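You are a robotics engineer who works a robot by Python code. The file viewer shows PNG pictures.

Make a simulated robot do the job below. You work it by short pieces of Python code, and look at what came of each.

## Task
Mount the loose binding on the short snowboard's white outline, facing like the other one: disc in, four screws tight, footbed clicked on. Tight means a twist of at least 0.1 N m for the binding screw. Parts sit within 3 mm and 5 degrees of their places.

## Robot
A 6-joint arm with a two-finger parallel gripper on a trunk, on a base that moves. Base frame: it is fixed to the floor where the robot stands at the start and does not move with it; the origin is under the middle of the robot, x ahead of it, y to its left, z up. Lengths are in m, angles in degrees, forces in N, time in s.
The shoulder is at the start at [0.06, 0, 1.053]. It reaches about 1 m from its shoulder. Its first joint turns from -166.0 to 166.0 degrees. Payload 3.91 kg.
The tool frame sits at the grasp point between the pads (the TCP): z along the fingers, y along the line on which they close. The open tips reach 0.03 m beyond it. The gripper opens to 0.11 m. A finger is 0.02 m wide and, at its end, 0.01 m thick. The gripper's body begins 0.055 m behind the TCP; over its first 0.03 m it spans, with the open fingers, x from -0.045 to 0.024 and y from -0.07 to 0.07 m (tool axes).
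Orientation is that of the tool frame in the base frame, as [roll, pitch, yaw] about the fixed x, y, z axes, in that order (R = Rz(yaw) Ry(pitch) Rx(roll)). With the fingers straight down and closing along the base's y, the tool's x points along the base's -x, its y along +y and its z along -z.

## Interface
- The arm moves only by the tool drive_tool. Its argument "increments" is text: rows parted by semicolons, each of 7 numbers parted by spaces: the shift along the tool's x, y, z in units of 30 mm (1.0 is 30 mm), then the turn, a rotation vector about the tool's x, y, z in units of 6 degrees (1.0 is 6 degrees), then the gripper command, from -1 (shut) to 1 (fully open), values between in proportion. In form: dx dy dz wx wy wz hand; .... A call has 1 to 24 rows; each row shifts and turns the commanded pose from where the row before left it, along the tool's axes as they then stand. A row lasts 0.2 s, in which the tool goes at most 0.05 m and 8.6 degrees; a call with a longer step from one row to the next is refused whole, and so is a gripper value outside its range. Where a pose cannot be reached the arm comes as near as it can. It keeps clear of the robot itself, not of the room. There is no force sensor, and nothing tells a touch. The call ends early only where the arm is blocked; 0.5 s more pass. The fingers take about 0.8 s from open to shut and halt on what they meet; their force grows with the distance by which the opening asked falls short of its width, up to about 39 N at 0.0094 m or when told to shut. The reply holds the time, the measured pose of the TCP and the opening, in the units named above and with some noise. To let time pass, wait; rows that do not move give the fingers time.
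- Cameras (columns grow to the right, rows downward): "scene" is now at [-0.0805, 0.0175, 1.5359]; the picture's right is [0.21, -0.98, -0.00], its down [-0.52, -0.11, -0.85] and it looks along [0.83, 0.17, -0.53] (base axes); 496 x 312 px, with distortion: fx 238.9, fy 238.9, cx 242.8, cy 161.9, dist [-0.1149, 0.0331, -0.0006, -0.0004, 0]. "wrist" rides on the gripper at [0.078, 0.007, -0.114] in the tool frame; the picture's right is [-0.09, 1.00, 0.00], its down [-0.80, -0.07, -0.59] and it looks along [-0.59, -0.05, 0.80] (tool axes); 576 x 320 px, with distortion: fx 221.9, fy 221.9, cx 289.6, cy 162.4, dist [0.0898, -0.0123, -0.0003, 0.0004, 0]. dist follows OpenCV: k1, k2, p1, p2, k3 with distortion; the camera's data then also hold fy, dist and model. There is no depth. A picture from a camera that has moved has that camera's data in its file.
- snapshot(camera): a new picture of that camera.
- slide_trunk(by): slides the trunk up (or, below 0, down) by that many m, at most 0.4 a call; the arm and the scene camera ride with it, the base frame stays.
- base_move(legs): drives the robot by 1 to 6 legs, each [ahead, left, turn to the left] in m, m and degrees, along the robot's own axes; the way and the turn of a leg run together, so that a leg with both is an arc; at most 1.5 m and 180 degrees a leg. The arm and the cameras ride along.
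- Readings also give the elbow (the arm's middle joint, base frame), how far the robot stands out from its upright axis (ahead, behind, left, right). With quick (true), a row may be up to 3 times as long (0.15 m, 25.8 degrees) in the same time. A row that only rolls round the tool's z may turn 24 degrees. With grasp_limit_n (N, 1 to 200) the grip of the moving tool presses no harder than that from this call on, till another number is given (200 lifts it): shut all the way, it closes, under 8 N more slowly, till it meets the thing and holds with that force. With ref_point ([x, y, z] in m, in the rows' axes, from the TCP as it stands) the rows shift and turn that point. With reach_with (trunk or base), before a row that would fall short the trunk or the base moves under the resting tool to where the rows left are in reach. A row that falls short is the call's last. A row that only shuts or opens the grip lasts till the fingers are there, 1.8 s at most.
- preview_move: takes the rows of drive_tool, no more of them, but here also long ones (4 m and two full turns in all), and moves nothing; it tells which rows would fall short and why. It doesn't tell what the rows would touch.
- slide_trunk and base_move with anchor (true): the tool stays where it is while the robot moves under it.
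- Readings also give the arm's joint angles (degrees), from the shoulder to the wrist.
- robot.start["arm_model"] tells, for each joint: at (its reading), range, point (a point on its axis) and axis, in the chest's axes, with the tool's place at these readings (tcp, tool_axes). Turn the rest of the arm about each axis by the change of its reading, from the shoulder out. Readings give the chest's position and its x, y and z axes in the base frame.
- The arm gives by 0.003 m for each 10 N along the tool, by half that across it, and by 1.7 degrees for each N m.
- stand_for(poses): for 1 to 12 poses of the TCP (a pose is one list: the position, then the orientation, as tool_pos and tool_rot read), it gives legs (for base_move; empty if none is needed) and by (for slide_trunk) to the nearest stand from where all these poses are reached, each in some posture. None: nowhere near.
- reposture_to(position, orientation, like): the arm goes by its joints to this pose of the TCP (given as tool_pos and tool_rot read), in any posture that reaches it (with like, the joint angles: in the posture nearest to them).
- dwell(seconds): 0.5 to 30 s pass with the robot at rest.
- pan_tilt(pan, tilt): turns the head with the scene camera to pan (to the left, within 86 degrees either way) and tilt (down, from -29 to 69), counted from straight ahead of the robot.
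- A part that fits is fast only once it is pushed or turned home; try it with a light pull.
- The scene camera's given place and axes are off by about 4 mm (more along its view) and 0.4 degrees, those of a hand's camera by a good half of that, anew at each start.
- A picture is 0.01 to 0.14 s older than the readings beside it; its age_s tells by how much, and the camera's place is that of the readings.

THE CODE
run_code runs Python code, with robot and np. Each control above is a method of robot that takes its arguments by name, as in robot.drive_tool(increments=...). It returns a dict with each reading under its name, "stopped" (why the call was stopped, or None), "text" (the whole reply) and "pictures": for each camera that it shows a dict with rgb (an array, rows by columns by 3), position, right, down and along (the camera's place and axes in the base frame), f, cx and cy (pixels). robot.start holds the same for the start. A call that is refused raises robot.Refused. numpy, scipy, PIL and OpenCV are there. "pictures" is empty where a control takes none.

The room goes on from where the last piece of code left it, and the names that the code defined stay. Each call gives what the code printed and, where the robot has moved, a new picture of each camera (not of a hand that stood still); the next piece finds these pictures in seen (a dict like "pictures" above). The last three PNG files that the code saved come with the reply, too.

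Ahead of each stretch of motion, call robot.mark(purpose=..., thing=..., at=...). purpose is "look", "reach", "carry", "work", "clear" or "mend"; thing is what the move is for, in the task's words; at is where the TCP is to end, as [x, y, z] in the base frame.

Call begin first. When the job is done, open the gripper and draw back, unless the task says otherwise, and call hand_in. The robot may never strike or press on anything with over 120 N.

Request:
begin()

```text
The code runs in /workdir/runs/start0.
clock: 0.0
tool_pos: [0.4208, -0.2672, 1.1489]
tool_rot: [180.0, 0.1, -179.9]
opening: 0.1102
joint angles: [28.2, 20.0, 0.0, 81.4, 0.0, 78.6, -28.2]
elbow: [0.1491, -0.0464, 1.4764]
trunk travel left (down, up): [-0.468, 0.072]
robot x, y, heading: [0.0007, 0.0007, -0.1]
stands out: [0.5, 0.28, 0.28, 0.338]
chest position: [0.0002, -0.0015, 1.0521]
chest axes: [[1.0, 0.0, -0.0006], [0.0, 1.0, 0.0007], [0.0006, -0.0007, 1.0]]
head pan, tilt: [11.9, 32.2]
at 0 s; pictures: scene, wrist
```

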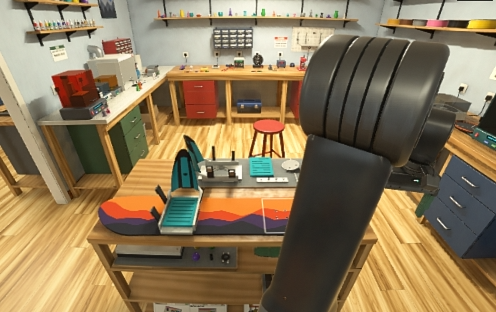

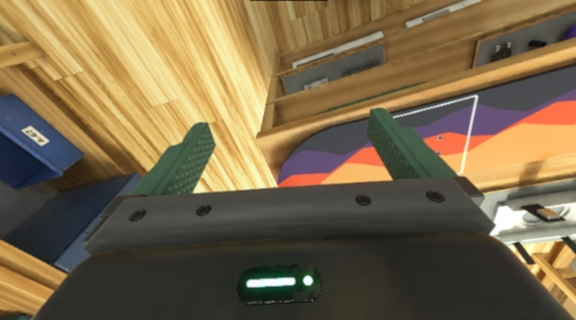

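```python
import cv2, json
from PIL import Image
print(robot.start.keys())
for k,v in robot.start.items():
    if k!='pictures': print(k, v)
for c,p in robot.start['pictures'].items():
    print(c,{k:(v if k!='rgb' else v.shape) for k,v in p.items()})
def save(p,name,s=3,box=None):
    im=p['rgb'] if isinstance(p,dict) else p
    if box: im=im[box[1]:box[3],box[0]:box[2]]
    im=cv2.resize(im,None,fx=s,fy=s,interpolation=cv2.INTER_CUBIC)
    Image.fromarray(im).save(name)
p=robot.start['pictures']['scene']
save(p,'s0.png',3)
save(p,'s0c.png',6,(90,125,390,255))
```

```text
dict_keys(['stopped', 'text', 'clock', 'tool_pos', 'tool_rot', 'opening', 'joint angles', 'elbow', 'trunk travel left (down, up)', 'robot x, y, heading', 'stands out', 'chest position', 'chest axes', 'head pan, tilt', 'pictures', 'arm_model'])
stopped None
text clock: 0.0
tool_pos: [0.4208, -0.2672, 1.1489]
tool_rot: [180.0, 0.1, -179.9]
opening: 0.1102
joint angles: [28.2, 20.0, 0.0, 81.4, 0.0, 78.6, -28.2]
elbow: [0.1491, -0.0464, 1.4764]
trunk travel left (down, up): [-0.468, 0.072]
robot x, y, heading: [0.0007, 0.0007, -0.1]
stands out: [0.5, 0.28, 0.28, 0.338]
chest position: [0.0002, -0.0015, 1.0521]
chest axes: [[1.0, 0.0, -0.0006], [0.0, 1.0, 0.0007], [0.0006, -0.0007, 1.0]]
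head pan, tilt: [11.9, 32.2]
clock 0.0
tool_pos [0.4208, -0.2672, 1.1489]
tool_rot [180.0, 0.1, -179.9]
opening 0.1102
joint angles [28.2, 20.0, 0.0, 81.4, 0.0, 78.6, -28.2]
elbow [0.1491, -0.0464, 1.4764]
trunk travel left (down, up) [-0.468, 0.072]
robot x, y, heading [0.0007, 0.0007, -0.1]
stands out [0.5, 0.28, 0.28, 0.338]
chest position [0.0002, -0.0015, 1.0521]
chest axes [[1.0, 0.0, -0.0006], [0.0, 1.0, 0.0007], [0.0006, -0.0007, 1.0]]
head pan, tilt [11.9, 32.2]
arm_model {'at': [28.21, 20.02, 0.0, 81.42, -0.01, 78.56, -28.21], 'range': [[-164.0, 164.0], [-84.0, 118.0], [0.0, 0.0], [2.0, 152.0], [-164.0, 164.0], [-115.0, 115.0], [-172.0, 172.0]], 'point': [[0.0595, 0.0006, -0.1798], [0.0594, 0.0007, 0.0002], [0.0982, -0.0201, 0.1214], [0.1474, -0.0464, 0.4214], [0.2383, -0.0951, 0.3496], [0.419, -0.2659, 0.3013], [0.419, -0.266, 0.2313]], 'axis': [[0.0006, -0.0007, -1.0], [0.4727, 0.8812, -0.0003], [0.0, 0.0, 0.0], [0.4727, 0.8812, -0.0003], [0.8639, -0.4634, -0.1974], [0.4726, 0.8813, -0.0004], [0.0006, -0.0008, -1.0]], 'slides': [False, False, False, False, False, False, False], 'tcp': [0.4191, -0.2661, 0.0963], 'tool_axes': [[-1.0, 0.0, -0.0006], [0.0, 1.0, -0.0008], [0.0006, -0.0008, -1.0]]}
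scene {'position': array([-0.0805,  0.0175,  1.5359]), 'right': array([ 2.055e-01, -9.787e-01, -8.000e-04]), 'down': array([-0.5218, -0.1089, -0.8461]), 'along': array([ 0.8279,  0.1743, -0.5331]), 'f': 238.9, 'cx': 242.8, 'cy': 161.9, 'fy': 238.9, 'dist': array([-0.1149,  0.0331, -0.0006, -0.0004,  0.    ]), 'model': 'radial', 'age_s': 0.12, 'rgb': (312, 496, 3)}
wrist {'position': array([ 0.3428, -0.2608,  1.2635]), 'right': array([8.93e-02, 9.96e-01, 2.00e-04]), 'down': array([ 0.8002, -0.0718,  0.5954]), 'along': array([ 0.593 , -0.0529, -0.8035]), 'f': 221.9, 'cx': 289.6, 'cy': 162.4, 'fy': 221.9, 'dist': array([ 0.0898, -0.0123, -0.0003,  0.0004,  0.    ]), 'model': 'radial', 'age_s': 0.11, 'rgb': (320, 576, 3)}
at 0 s; pictures: s0.png, s0c.png
```

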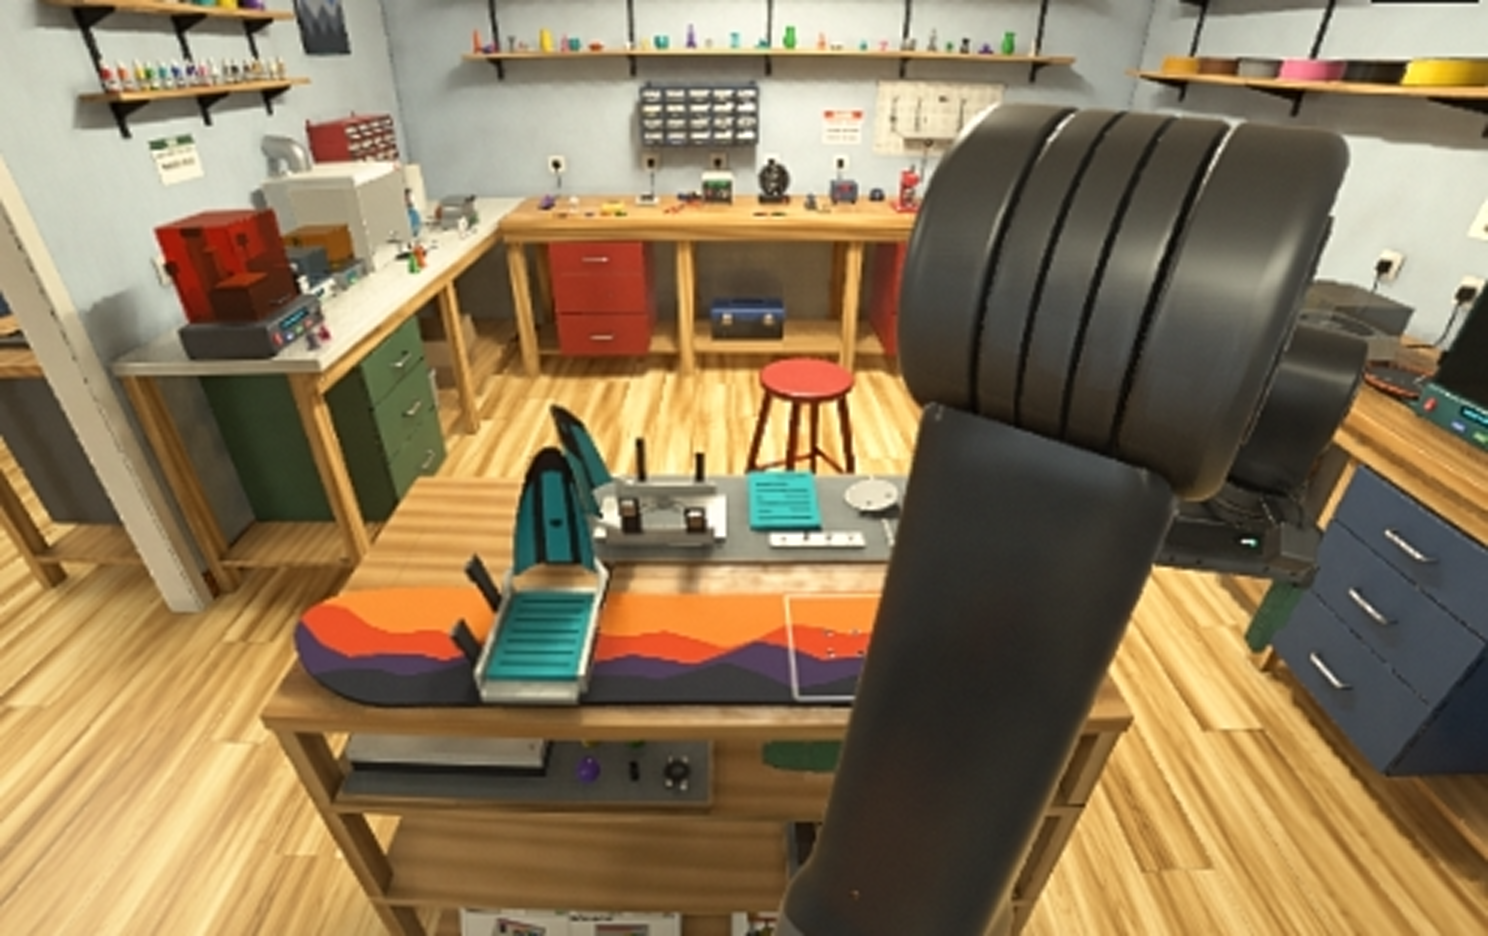

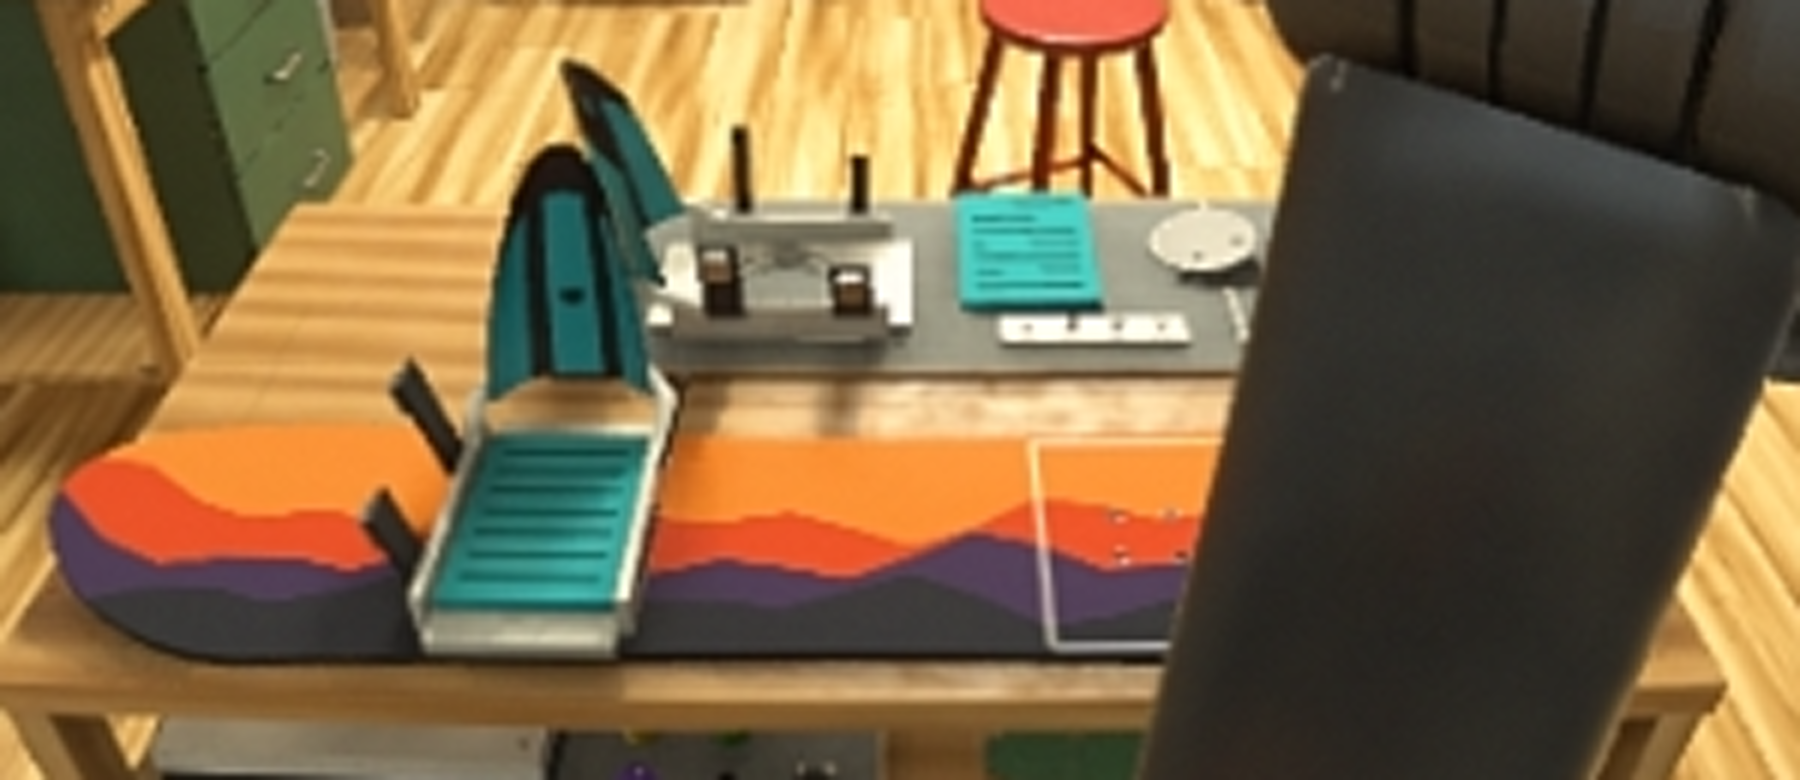

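```python
from scipy.spatial.transform import Rotation as Rot
def K(p): return np.array([[p['f'],0,p['cx']],[0,p.get('fy',p['f']),p['cy']],[0,0,1.]])
def Rc(p):
    M=np.array([p['right'],p['down'],p['along']],float).T
    u,s,vt=np.linalg.svd(M); return u@vt
def ray(p,uv):
    uv=np.atleast_2d(np.array(uv,float))
    n=cv2.undistortPointsIter(uv.reshape(-1,1,2),K(p),np.array(p['dist'],float),None,None,(3,100,1e-10)).reshape(-1,2)
    d=np.c_[n,np.ones(len(n))]@Rc(p).T
    return d/np.linalg.norm(d,axis=1,keepdims=True)
def onz(p,uv,z):
    d=ray(p,uv); o=np.array(p['position'])
    r=o+d*((z-o[2])/d[:,2])[:,None]
    return r[0] if len(r)==1 else r
def proj(p,X):
    X=np.atleast_2d(np.array(X,float))
    c=(X-np.array(p['position']))@Rc(p)
    uv,_=cv2.projectPoints(c,np.zeros(3),np.zeros(3),K(p),np.array(p['dist'],float))
    return uv.reshape(-1,2)
def tri(obs):
    A=np.zeros((3,3));b=np.zeros(3)
    for p,uv in obs:
        d=ray(p,uv)[0];M=np.eye(3)-np.outer(d,d);A+=M;b+=M@np.array(p['position'])
    X=np.linalg.solve(A,b)
    return X,[np.round(proj(p,X)[0]-uv,2) for p,uv in obs]
def snap(c,n=6):
    ps=[robot.snapshot(camera=c)['pictures'][c] for i in range(n)]
    p=dict(ps[-1]); p['rgb']=np.clip(np.mean([q['rgb'].astype(float) for q in ps],0)+.5,0,255).astype(np.uint8)
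    for k in ['position','right','down','along']: p[k]=np.mean([q[k] for q in ps],0)
    p['all']=[q['position'] for q in ps]
    return p
def zoom(p,name,box,s=8,grid=10,pts=None):
    im=p['rgb'][box[1]:box[3],box[0]:box[2]]
    im=cv2.resize(im,None,fx=s,fy=s,interpolation=cv2.INTER_CUBIC).copy()
    if grid:
        for x in range(-(-box[0]//grid)*grid,box[2],grid):
            X=int((x-box[0]+.5)*s); cv2.line(im,(X,0),(X,8),(255,255,0),1); cv2.putText(im,str(x),(X-12,22),0,.4,(255,255,0),1)
        for y in range(-(-box[1]//grid)*grid,box[3],grid):
            Y=int((y-box[1]+.5)*s); cv2.line(im,(0,Y),(8,Y),(255,255,0),1); cv2.putText(im,str(y),(10,Y+4),0,.4,(255,255,0),1)
    if pts is not None:
        for u,v in pts:
            cv2.drawMarker(im,(int((u-box[0]+.5)*s),int((v-box[1]+.5)*s)),(0,255,0),0,9,1)
    Image.fromarray(im).save(name)
S0=snap('scene');W0=snap('wrist')
print(S0['all'],W0['all'])
save(W0,'w0.png',3)
zoom(W0,'w0c.png',(376,70,576,270),7)
zoom(S0,'s0c.png',(170,125,320,245),11)
print(robot.dwell.__doc__, dir(robot))
```

```text
[array([-0.0805,  0.0175,  1.5359]), array([-0.0805,  0.0175,  1.5359]), array([-0.0805,  0.0175,  1.5359]), array([-0.0805,  0.0175,  1.5359]), array([-0.0805,  0.0175,  1.5359]), array([-0.0805,  0.0175,  1.5359])] [array([ 0.3428, -0.2608,  1.2635]), array([ 0.3428, -0.2608,  1.2635]), array([ 0.3428, -0.2608,  1.2635]), array([ 0.3428, -0.2608,  1.2635]), array([ 0.3428, -0.2608,  1.2635]), array([ 0.3428, -0.2608,  1.2635])]
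None ['Refused', '__class__', '__delattr__', '__dict__', '__dir__', '__doc__', '__eq__', '__firstlineno__', '__format__', '__ge__', '__getattr__', '__getattribute__', '__getstate__', '__gt__', '__hash__', '__init__', '__init_subclass__', '__le__', '__lt__', '__module__', '__ne__', '__new__', '__reduce__', '__reduce_ex__', '__repr__', '__setattr__', '__sizeof__', '__static_attributes__', '__str__', '__subclasshook__', '__weakref__', '_answer', '_n', 'start']
at 0 s; pictures: w0.png, w0c.png, s0c.png
```

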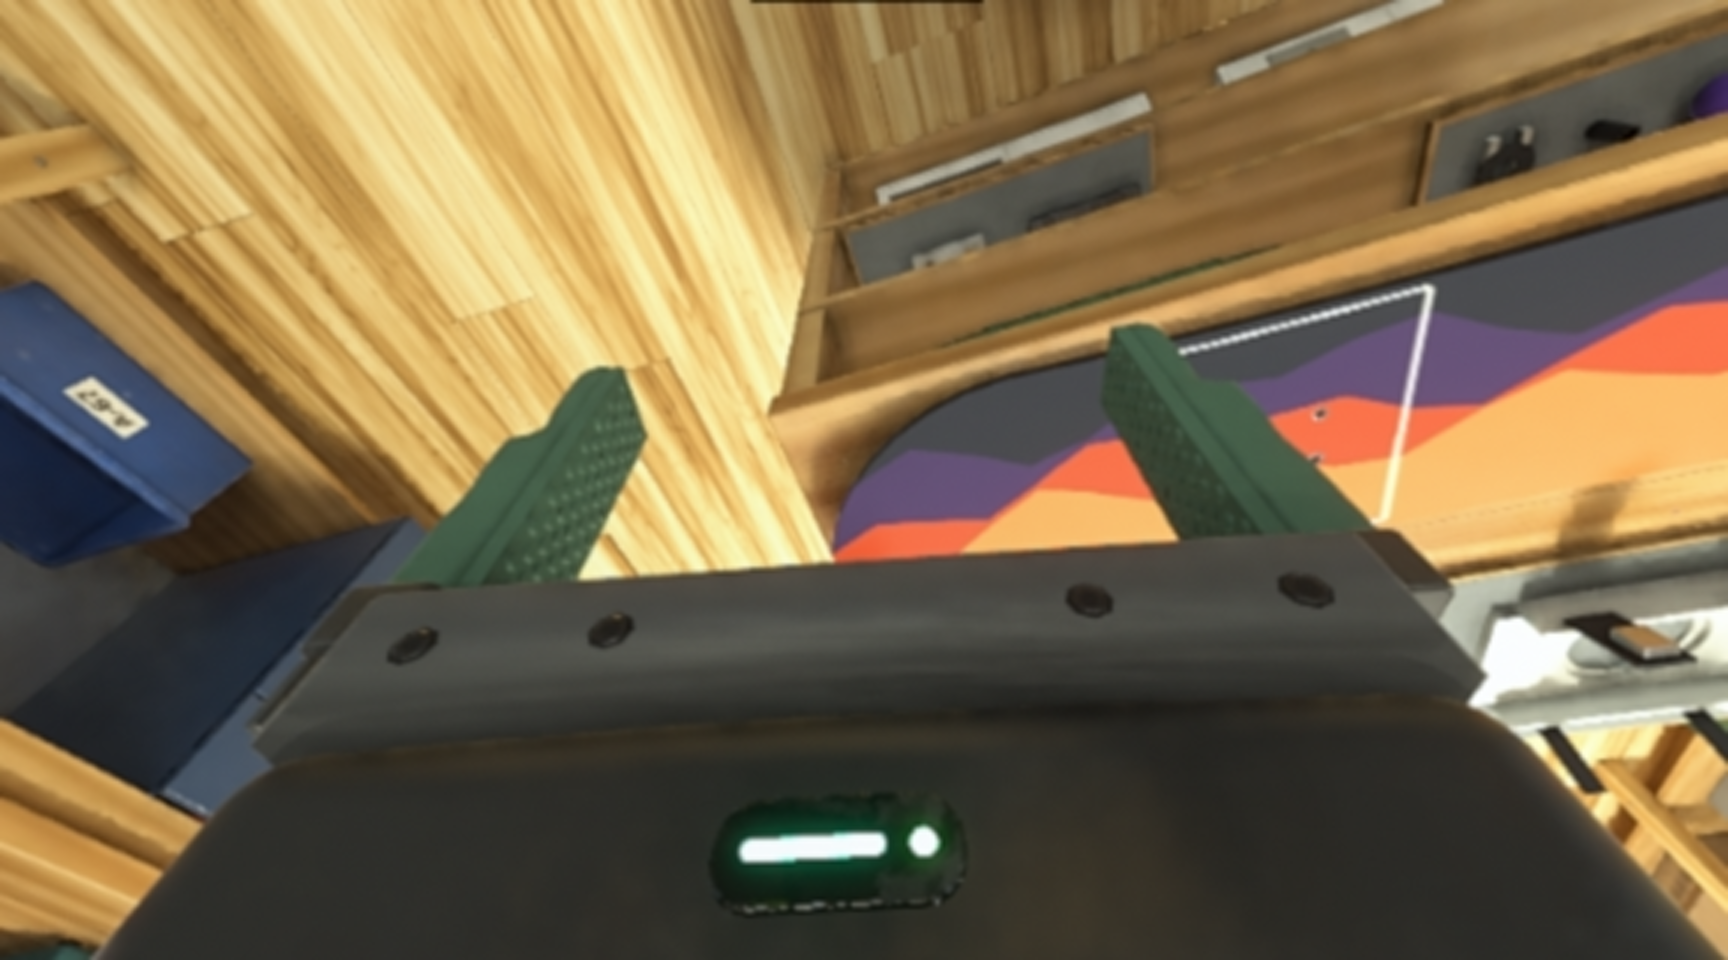

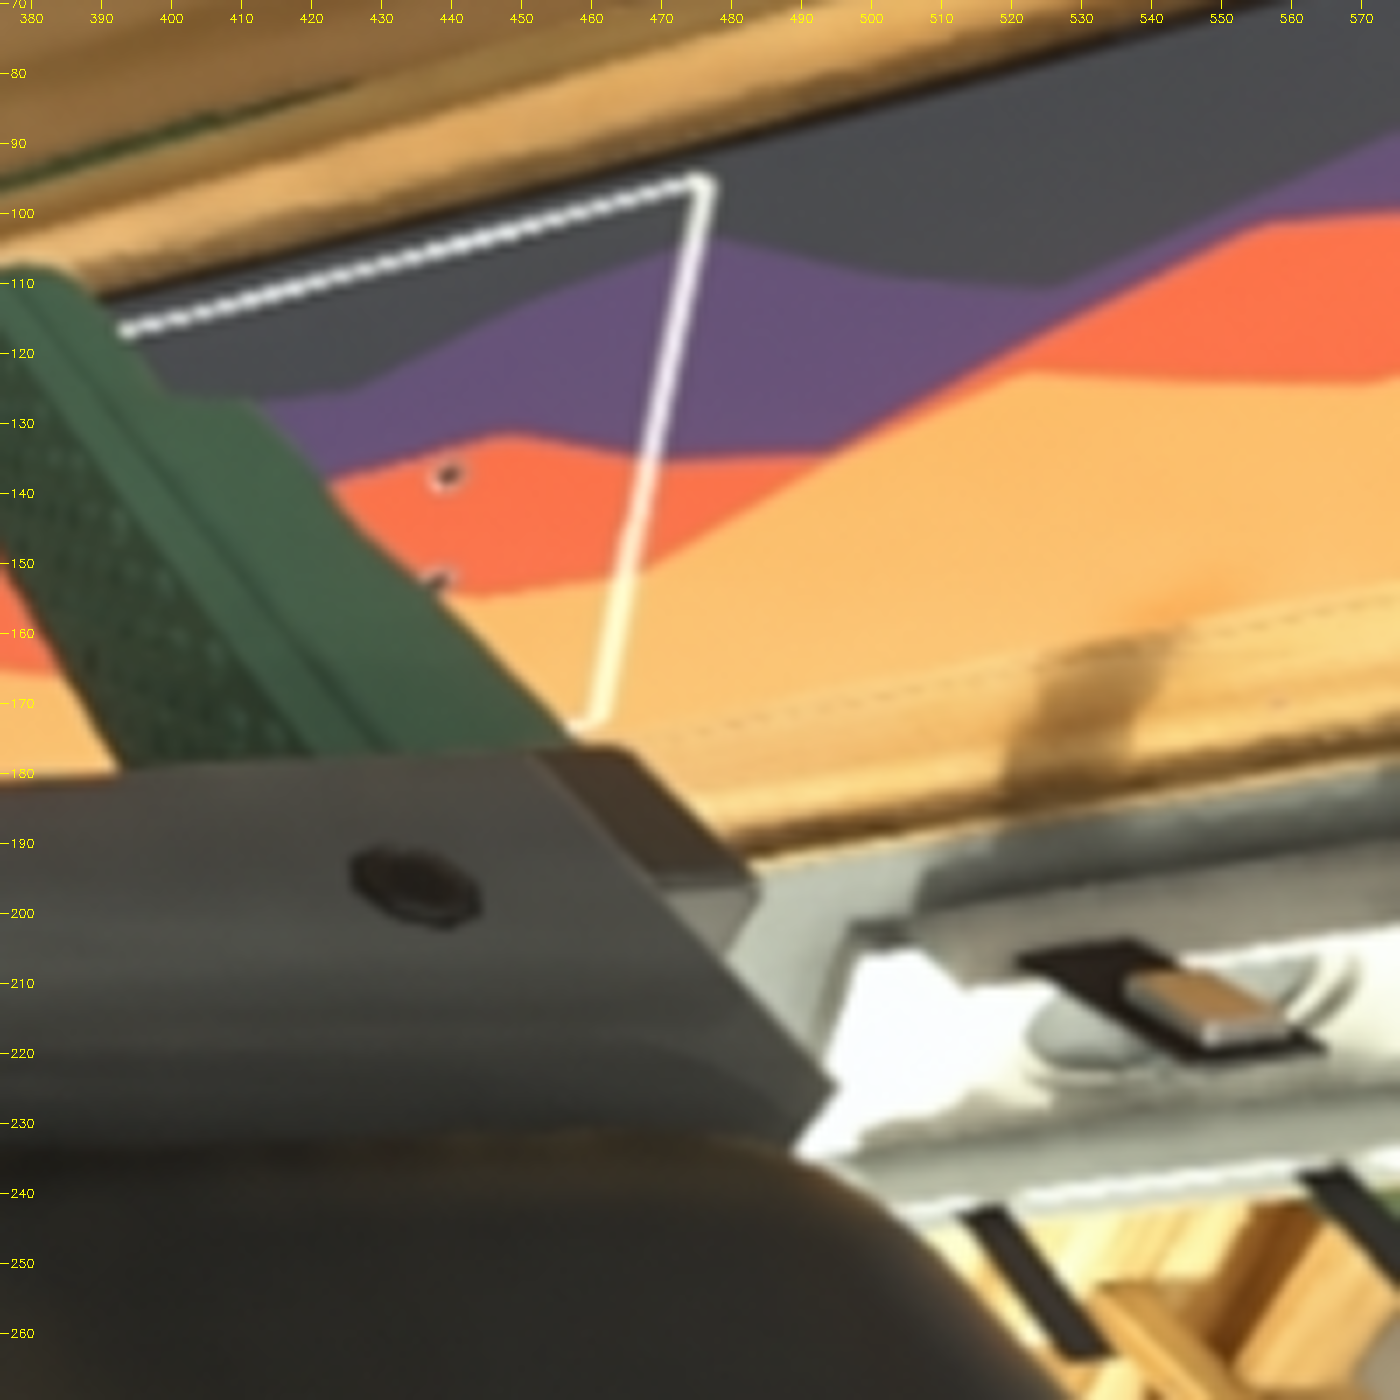

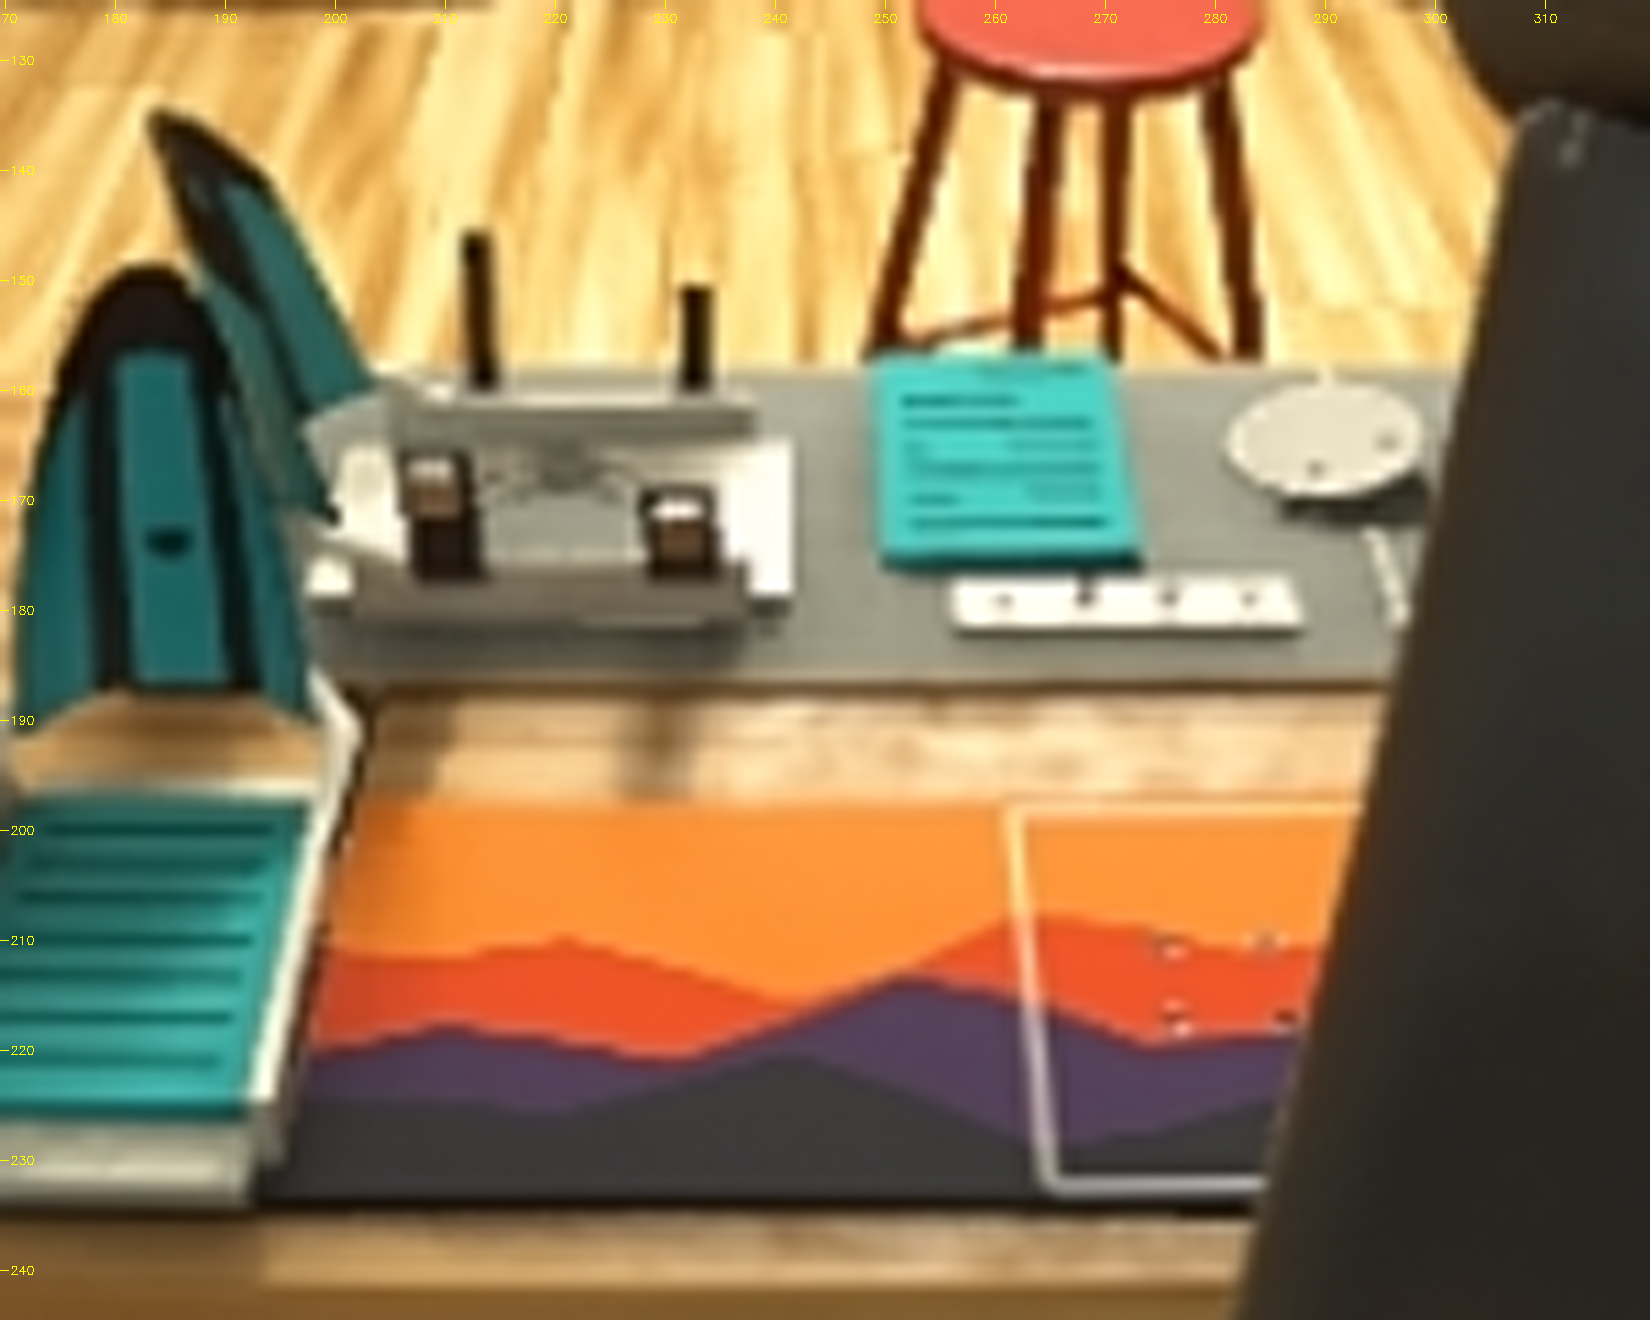

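```python
np.set_printoptions(precision=4,suppress=True,linewidth=150)
for a,b in [((265,232.3),(476.3,95.5)),((261.6,198.2),(460.7,172.5)),((276.4,217.3),(439.5,137.5)),((275.4,210.5),(437.8,152.7)),((241,216),(494,134.5)),((241,220.3),(526,111))]:
    print(tri([(S0,a),(W0,b)]))
print('table corners',tri([(S0,(377,239)),(W0,(257,135))]))
```

```text
(array([0.5275, 0.0619, 0.8479]), [array([-0.13, -0.46]), array([-0.55, -0.79])])
(array([0.7129, 0.1009, 0.8488]), [array([-0.  , -0.01]), array([-0.01, -0.01])])
(array([0.612 , 0.0272, 0.8482]), [array([-0.05, -0.24]), array([-0.24, -0.4 ])])
(array([0.6504, 0.0349, 0.8483]), [array([-0.06, -0.32]), array([-0.31, -0.55])])
(array([0.6514, 0.1803, 0.7896]), [array([-0.11, -0.78]), array([-0.81, -1.32])])
(array([0.5704, 0.1621, 0.8458]), [array([-0.05, -0.26]), array([-0.33, -0.48])])
table corners (array([ 0.5726, -0.3528,  0.8433]), [array([-0.31, -0.25]), array([-0.52, -0.36])])
at 0 s; pictures: none, as the robot has not moved
```

```python
TH=np.radians(11.9)
U=np.array([np.cos(TH),np.sin(TH),0]);V=np.array([-np.sin(TH),np.cos(TH),0]);Z=np.array([0,0,1.])
RT=np.c_[U,V,Z]
def toT(X): return np.asarray(X)@RT
def frT(X): return np.asarray(X,float)@RT.T
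def ortho(p,name,z,ur,vr,res=0.0005,step=0.02,pts=None,ret=False):
    us=np.arange(ur[1],ur[0],-res);vs=np.arange(vr[1],vr[0],-res)
    uu,vv=np.meshgrid(us,vs,indexing='ij')
    X=frT(np.c_[uu.ravel(),vv.ravel(),np.full(uu.size,z)])
    c=(X-np.array(p['position']))@Rc(p)
    x=c[:,0]/c[:,2];y=c[:,1]/c[:,2];k1,k2,p1,p2,k3=p['dist'];r2=x*x+y*y
    f=1+k1*r2+k2*r2*r2
    xd=x*f+2*p1*x*y+p2*(r2+2*x*x);yd=y*f+p1*(r2+2*y*y)+2*p2*x*y
    mx=(xd*p['f']+p['cx']);my=(yd*p['f']+p['cy'])
    bad=(c[:,2]<=0)|(r2>3.5);mx[bad]=-9;my[bad]=-9
    im=cv2.remap(p['rgb'],mx.reshape(uu.shape).astype(np.float32),my.reshape(uu.shape).astype(np.float32),cv2.INTER_CUBIC)
    if ret: return im,us,vs
    for u in np.arange(np.ceil(ur[0]/step)*step,ur[1],step):
        Y=int(round((ur[1]-u)/res));cv2.line(im,(0,Y),(10,Y),(255,255,0),1);cv2.putText(im,'%.3f'%u,(12,Y+4),0,.4,(255,255,0),1)
    for v in np.arange(np.ceil(vr[0]/step)*step,vr[1],step):
        Xx=int(round((vr[1]-v)/res));cv2.line(im,(Xx,0),(Xx,10),(255,255,0),1);cv2.putText(im,'%.3f'%v,(Xx-20,24),0,.4,(255,255,0),1)
    if pts is not None:
        for q in pts: cv2.drawMarker(im,(int(round((vr[1]-q[1])/res)),int(round((ur[1]-q[0])/res))),(0,255,0),0,11,1)
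    if name: Image.fromarray(im).save(name)
    return im
ortho(S0,'o0.png',0.848,(0.45,1.15),(-0.55,0.6),0.0008,0.05)
for X in [(0.5275,0.0619,0.848),(0.7129,0.1009,.848),(0.612,0.0272,.848),(0.6504,0.0349,.848)]: print(toT(X))
for n,a,b in [('strapF far top',(232.8,150.7),(530,263)),('strap near top R',(234.5,169.2),(545,220.5)),('toe near',(241.5,178.5),(498,205.5)),('rail near bottom toe end',(237,181),(507,199.5))]:
    X,e=tri([(S0,a),(W0,b)]);print(n,toT(X),e)
```

```text
[ 0.5289 -0.0482  0.848 ]
[ 0.7184 -0.0483  0.848 ]
[ 0.6045 -0.0996  0.848 ]
[ 0.6436 -0.1     0.848 ]
strapF far top [0.9966 0.0851 0.9281] [array([-0.02,  0.13]), array([0.12, 0.29])]
strap near top R [0.8246 0.0714 0.9282] [array([-0.02,  0.3 ]), array([0.36, 0.68])]
toe near [0.8481 0.0398 0.8586] [array([-0. ,  0.3]), array([0.29, 0.58])]
rail near bottom toe end [0.8398 0.0613 0.8508] [array([-0.  ,  0.17]), array([0.16, 0.32])]
at 0 s; pictures: o0.png
```

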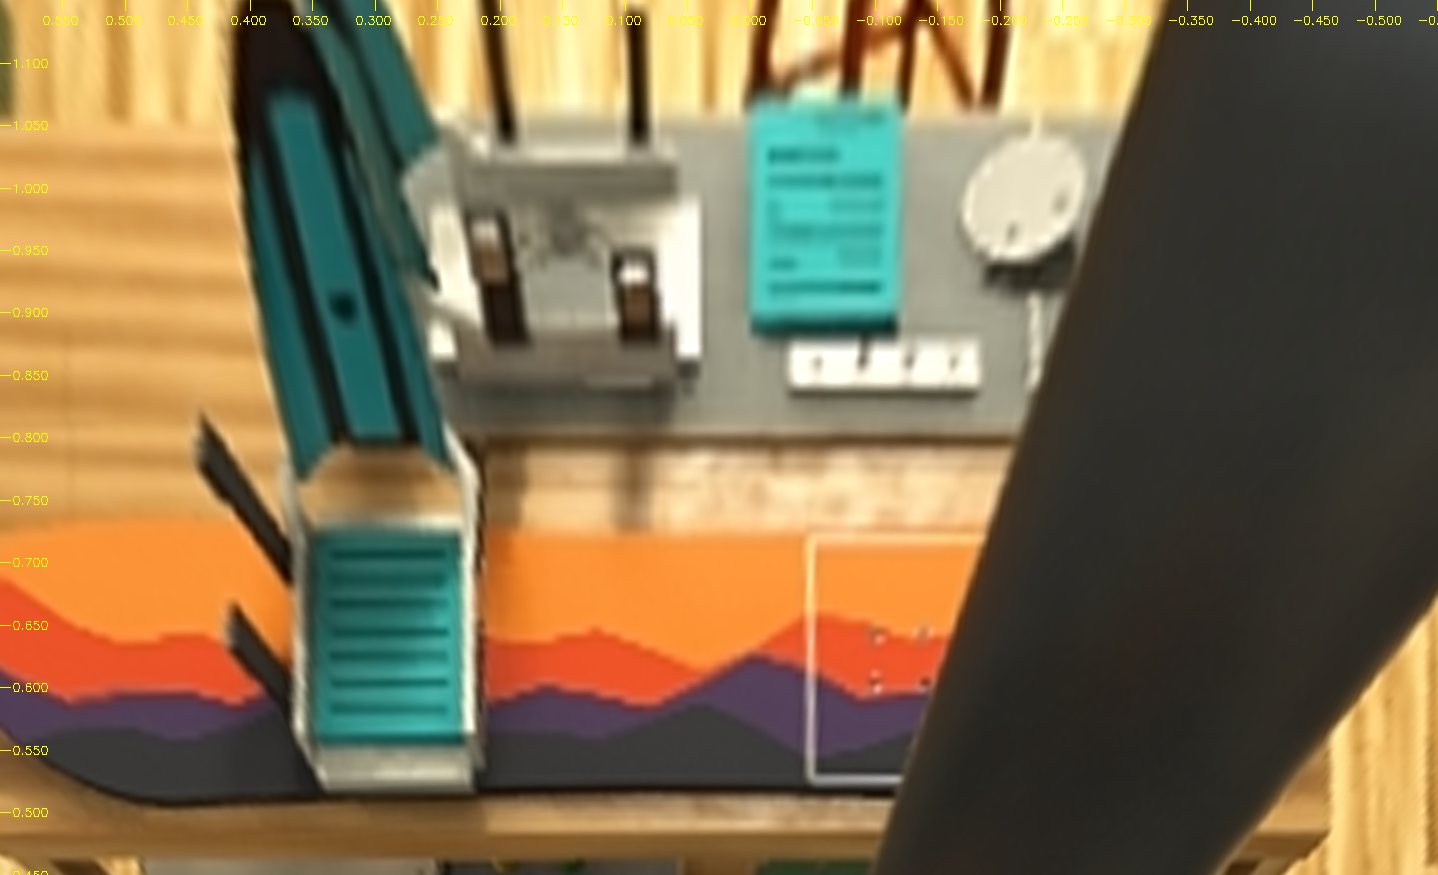

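```python
print('edge',toT(onz(S0,[(260,241),(200,241.5),(376,239),(88,239),(140,159.5)],0.838)))
def Rdown(yawT):
    # fingers down; tool x points along table angle yawT (deg, from +u toward +v)
    a=np.radians(yawT)+TH
    x=np.array([np.cos(a),np.sin(a),0]);z=np.array([0,0,-1.]);y=np.cross(z,x)
    return np.c_[x,y,z]
def rpy(R): return Rot.from_matrix(R).as_euler('xyz',degrees=True)
def Rof(r): return Rot.from_euler('xyz',r,degrees=True).as_matrix()
def pose(uvz,R): return [float(x) for x in frT(uvz)]+[float(x) for x in rpy(R)]
P=[pose((0.98,0.145,0.88),Rdown(-90)),pose((0.85,0.145,1.0),Rdown(-90)),pose((0.624,-0.12,0.88),Rdown(180)),pose((0.97,-0.22,0.88),Rdown(180)),pose((0.97,-0.06,0.88),Rdown(180)),pose((0.9,-0.35,1.05),Rdown(180))]
print(robot.stand_for(poses=P))
AM=robot.start['arm_model']
def fk(q):
    T=np.eye(4);pts=[]
    for i in range(7):
        ax=np.array(AM['axis'][i]);pt=np.array(AM['point'][i])
        pts.append(T[:3,:3]@pt+T[:3,3])
        if np.linalg.norm(ax)<.5: continue
        R=Rot.from_rotvec(ax/np.linalg.norm(ax)*np.radians(q[i]-AM['at'][i])).as_matrix()
        M=np.eye(4);M[:3,:3]=R;M[:3,3]=pt-R@pt;T=T@M
    return T[:3,:3]@np.array(AM['tcp'])+T[:3,3],T[:3,:3]@np.array(AM['tool_axes']).T,np.array(pts)
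print(fk([0,0,0,0,0,0,0]))
```

```text
edge [[ 0.4945 -0.0285  0.838 ]
 [ 0.4915  0.1889  0.838 ]
 [ 0.4908 -0.4639  0.838 ]
 [ 0.4886  0.6164  0.838 ]
 [ 1.059   0.6184  0.838 ]]
{'stopped': None, 'text': 'legs: None\nby: None', 'legs': None, 'by': None, 'pictures': {}}
(array([ 0.0588, -0.0637,  0.9953]), array([[ 1.    , -0.0002, -0.0006],
       [ 0.0002,  1.    ,  0.0008],
       [ 0.0006, -0.0008,  1.    ]]), array([[ 0.0595,  0.0006, -0.1798],
       [ 0.0594,  0.0007,  0.0002],
       [ 0.0593,  0.0008,  0.1291],
       [ 0.0091,  0.001 ,  0.4301],
       [ 0.0591,  0.0011,  0.5454],
       [ 0.0589, -0.0638,  0.7903],
       [ 0.0589, -0.0638,  0.8603]]))
at 0 s; pictures: scene, wrist
```

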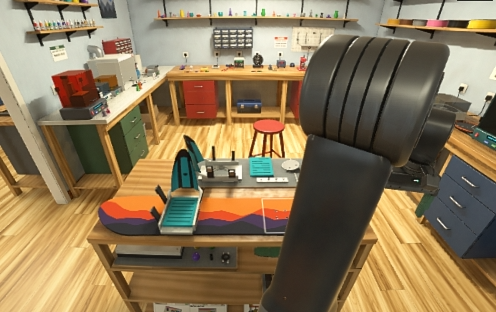

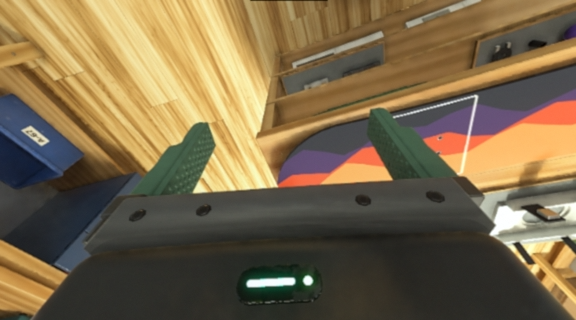

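```python
for p_ in P:
    r=robot.stand_for(poses=[p_]);print(np.round(toT(p_[:3]),3),r['legs'],r['by'])
for u in [0.85,0.9,0.93,0.96,1.0,1.03,1.06]:
    r=robot.stand_for(poses=[pose((u,-0.05,0.88),Rdown(180))]);print(u,r['legs'],r['by'])
```

```text
[0.98  0.145 0.88 ] [[0.15, 0.225, 0.0]] 0.0
[0.85  0.145 1.   ] [[0.15, 0.15, 0.0]] 0.0
[ 0.624 -0.12   0.88 ] [] 0.0
[ 0.97 -0.22  0.88] [[0.225, -0.15, 0.0]] 0.0
[ 0.97 -0.06  0.88] [[0.225, -0.15, 0.0]] 0.0
[ 0.9  -0.35  1.05] [[0.225, -0.15, 0.0]] 0.0
0.85 [[0.15, 0.075, 0.0]] 0.0
0.9 [[0.15, 0.075, 0.0]] 0.0
0.93 [[0.225, -0.15, 0.0]] 0.0
0.96 [[0.225, -0.15, 0.0]] 0.0
1.0 None None
1.03 None None
1.06 None None
at 0 s; pictures: scene, wrist
```

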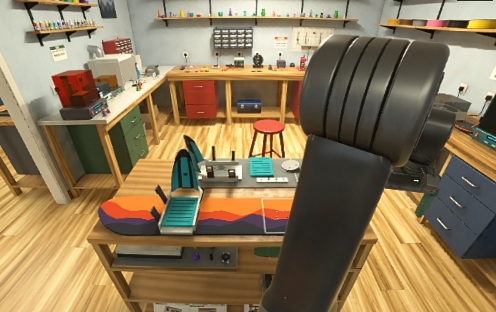

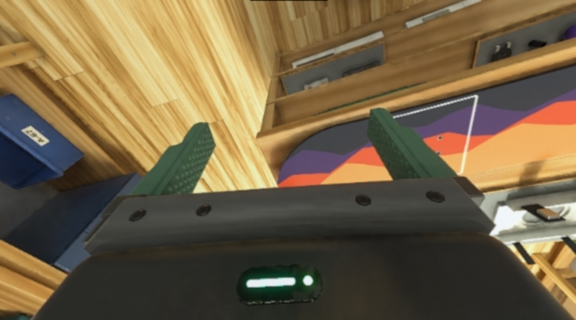

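```python
from scipy.spatial.transform import Slerp
ST={}
def upd(r):
    ST['r']=r;ST['p']=np.array(r['tool_pos'],float);ST['R']=Rof(r['tool_rot']);ST['open']=r['opening'];ST['q']=r['joint angles']
    return r
def yawT(R):
    x=toT(R[:,0]);return np.degrees(np.arctan2(x[1],x[0]))
def rep():
    r=ST['r'];print('t',r['clock'],'uvz',toT(ST['p']),'yawT %.2f'%yawT(ST['R']),'zdir',toT(ST['R'][:,2]),'open',ST['open'],'q',ST['q'],'stopped',r['stopped'])
upd(robot.start)
robot.mark(purpose='reach',thing='loose binding',at=[0.606,-0.299,1.149])
r=upd(robot.base_move(legs=[[0.186,-0.032,0]]))
print(r['text']);rep()
```

```text
clock: 1.9
tool_pos: [0.6072, -0.2989, 1.1488]
tool_rot: [179.9, 0.0, -179.8]
opening: 0.1102
joint angles: [28.2, 20.1, 0.0, 81.4, 0.0, 78.6, -28.2]
elbow: [0.3347, -0.0801, 1.4719]
trunk travel left (down, up): [-0.468, 0.072]
robot x, y, heading: [0.1839, -0.0314, 0.3]
stands out: [0.5, 0.28, 0.28, 0.338]
chest position: [0.1866, -0.0339, 1.0525]
chest axes: [[1.0, 0.0015, -0.0008], [-0.0015, 1.0, 0.0007], [0.0008, -0.0007, 1.0]]
head pan, tilt: [11.9, 32.2]
t 1.9 uvz [ 0.5325 -0.4177  1.1488] yawT 168.30 zdir [ 0.0004  0.0017 -1.    ] open 0.1102 q [28.2, 20.1, 0.0, 81.4, 0.0, 78.6, -28.2] stopped None
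at 2 s; pictures: scene, wrist
```

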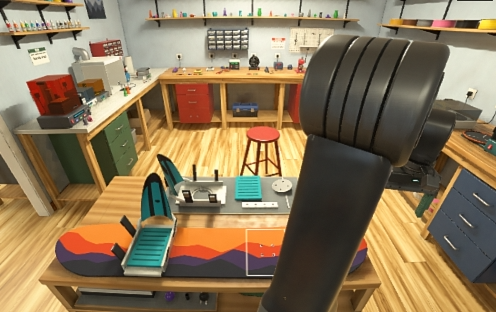

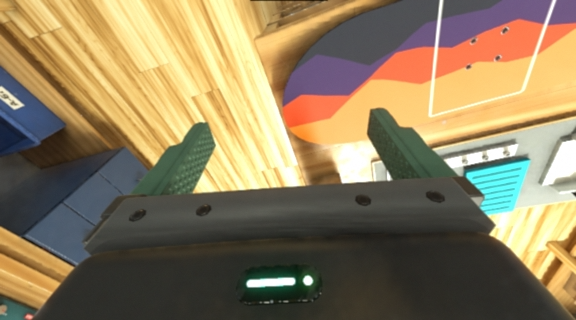

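```python
S1=snap('scene');W1=snap('wrist')
zoom(S1,'a.png',(110,145,310,285),8)
zoom(W1,'b.png',(356,0,576,230),6)
ortho(W1,'o1.png',0.848,(0.48,1.1),(-0.5,0.12),0.0006,0.05);
```

```text
at 2 s; pictures: a.png, b.png, o1.png
```

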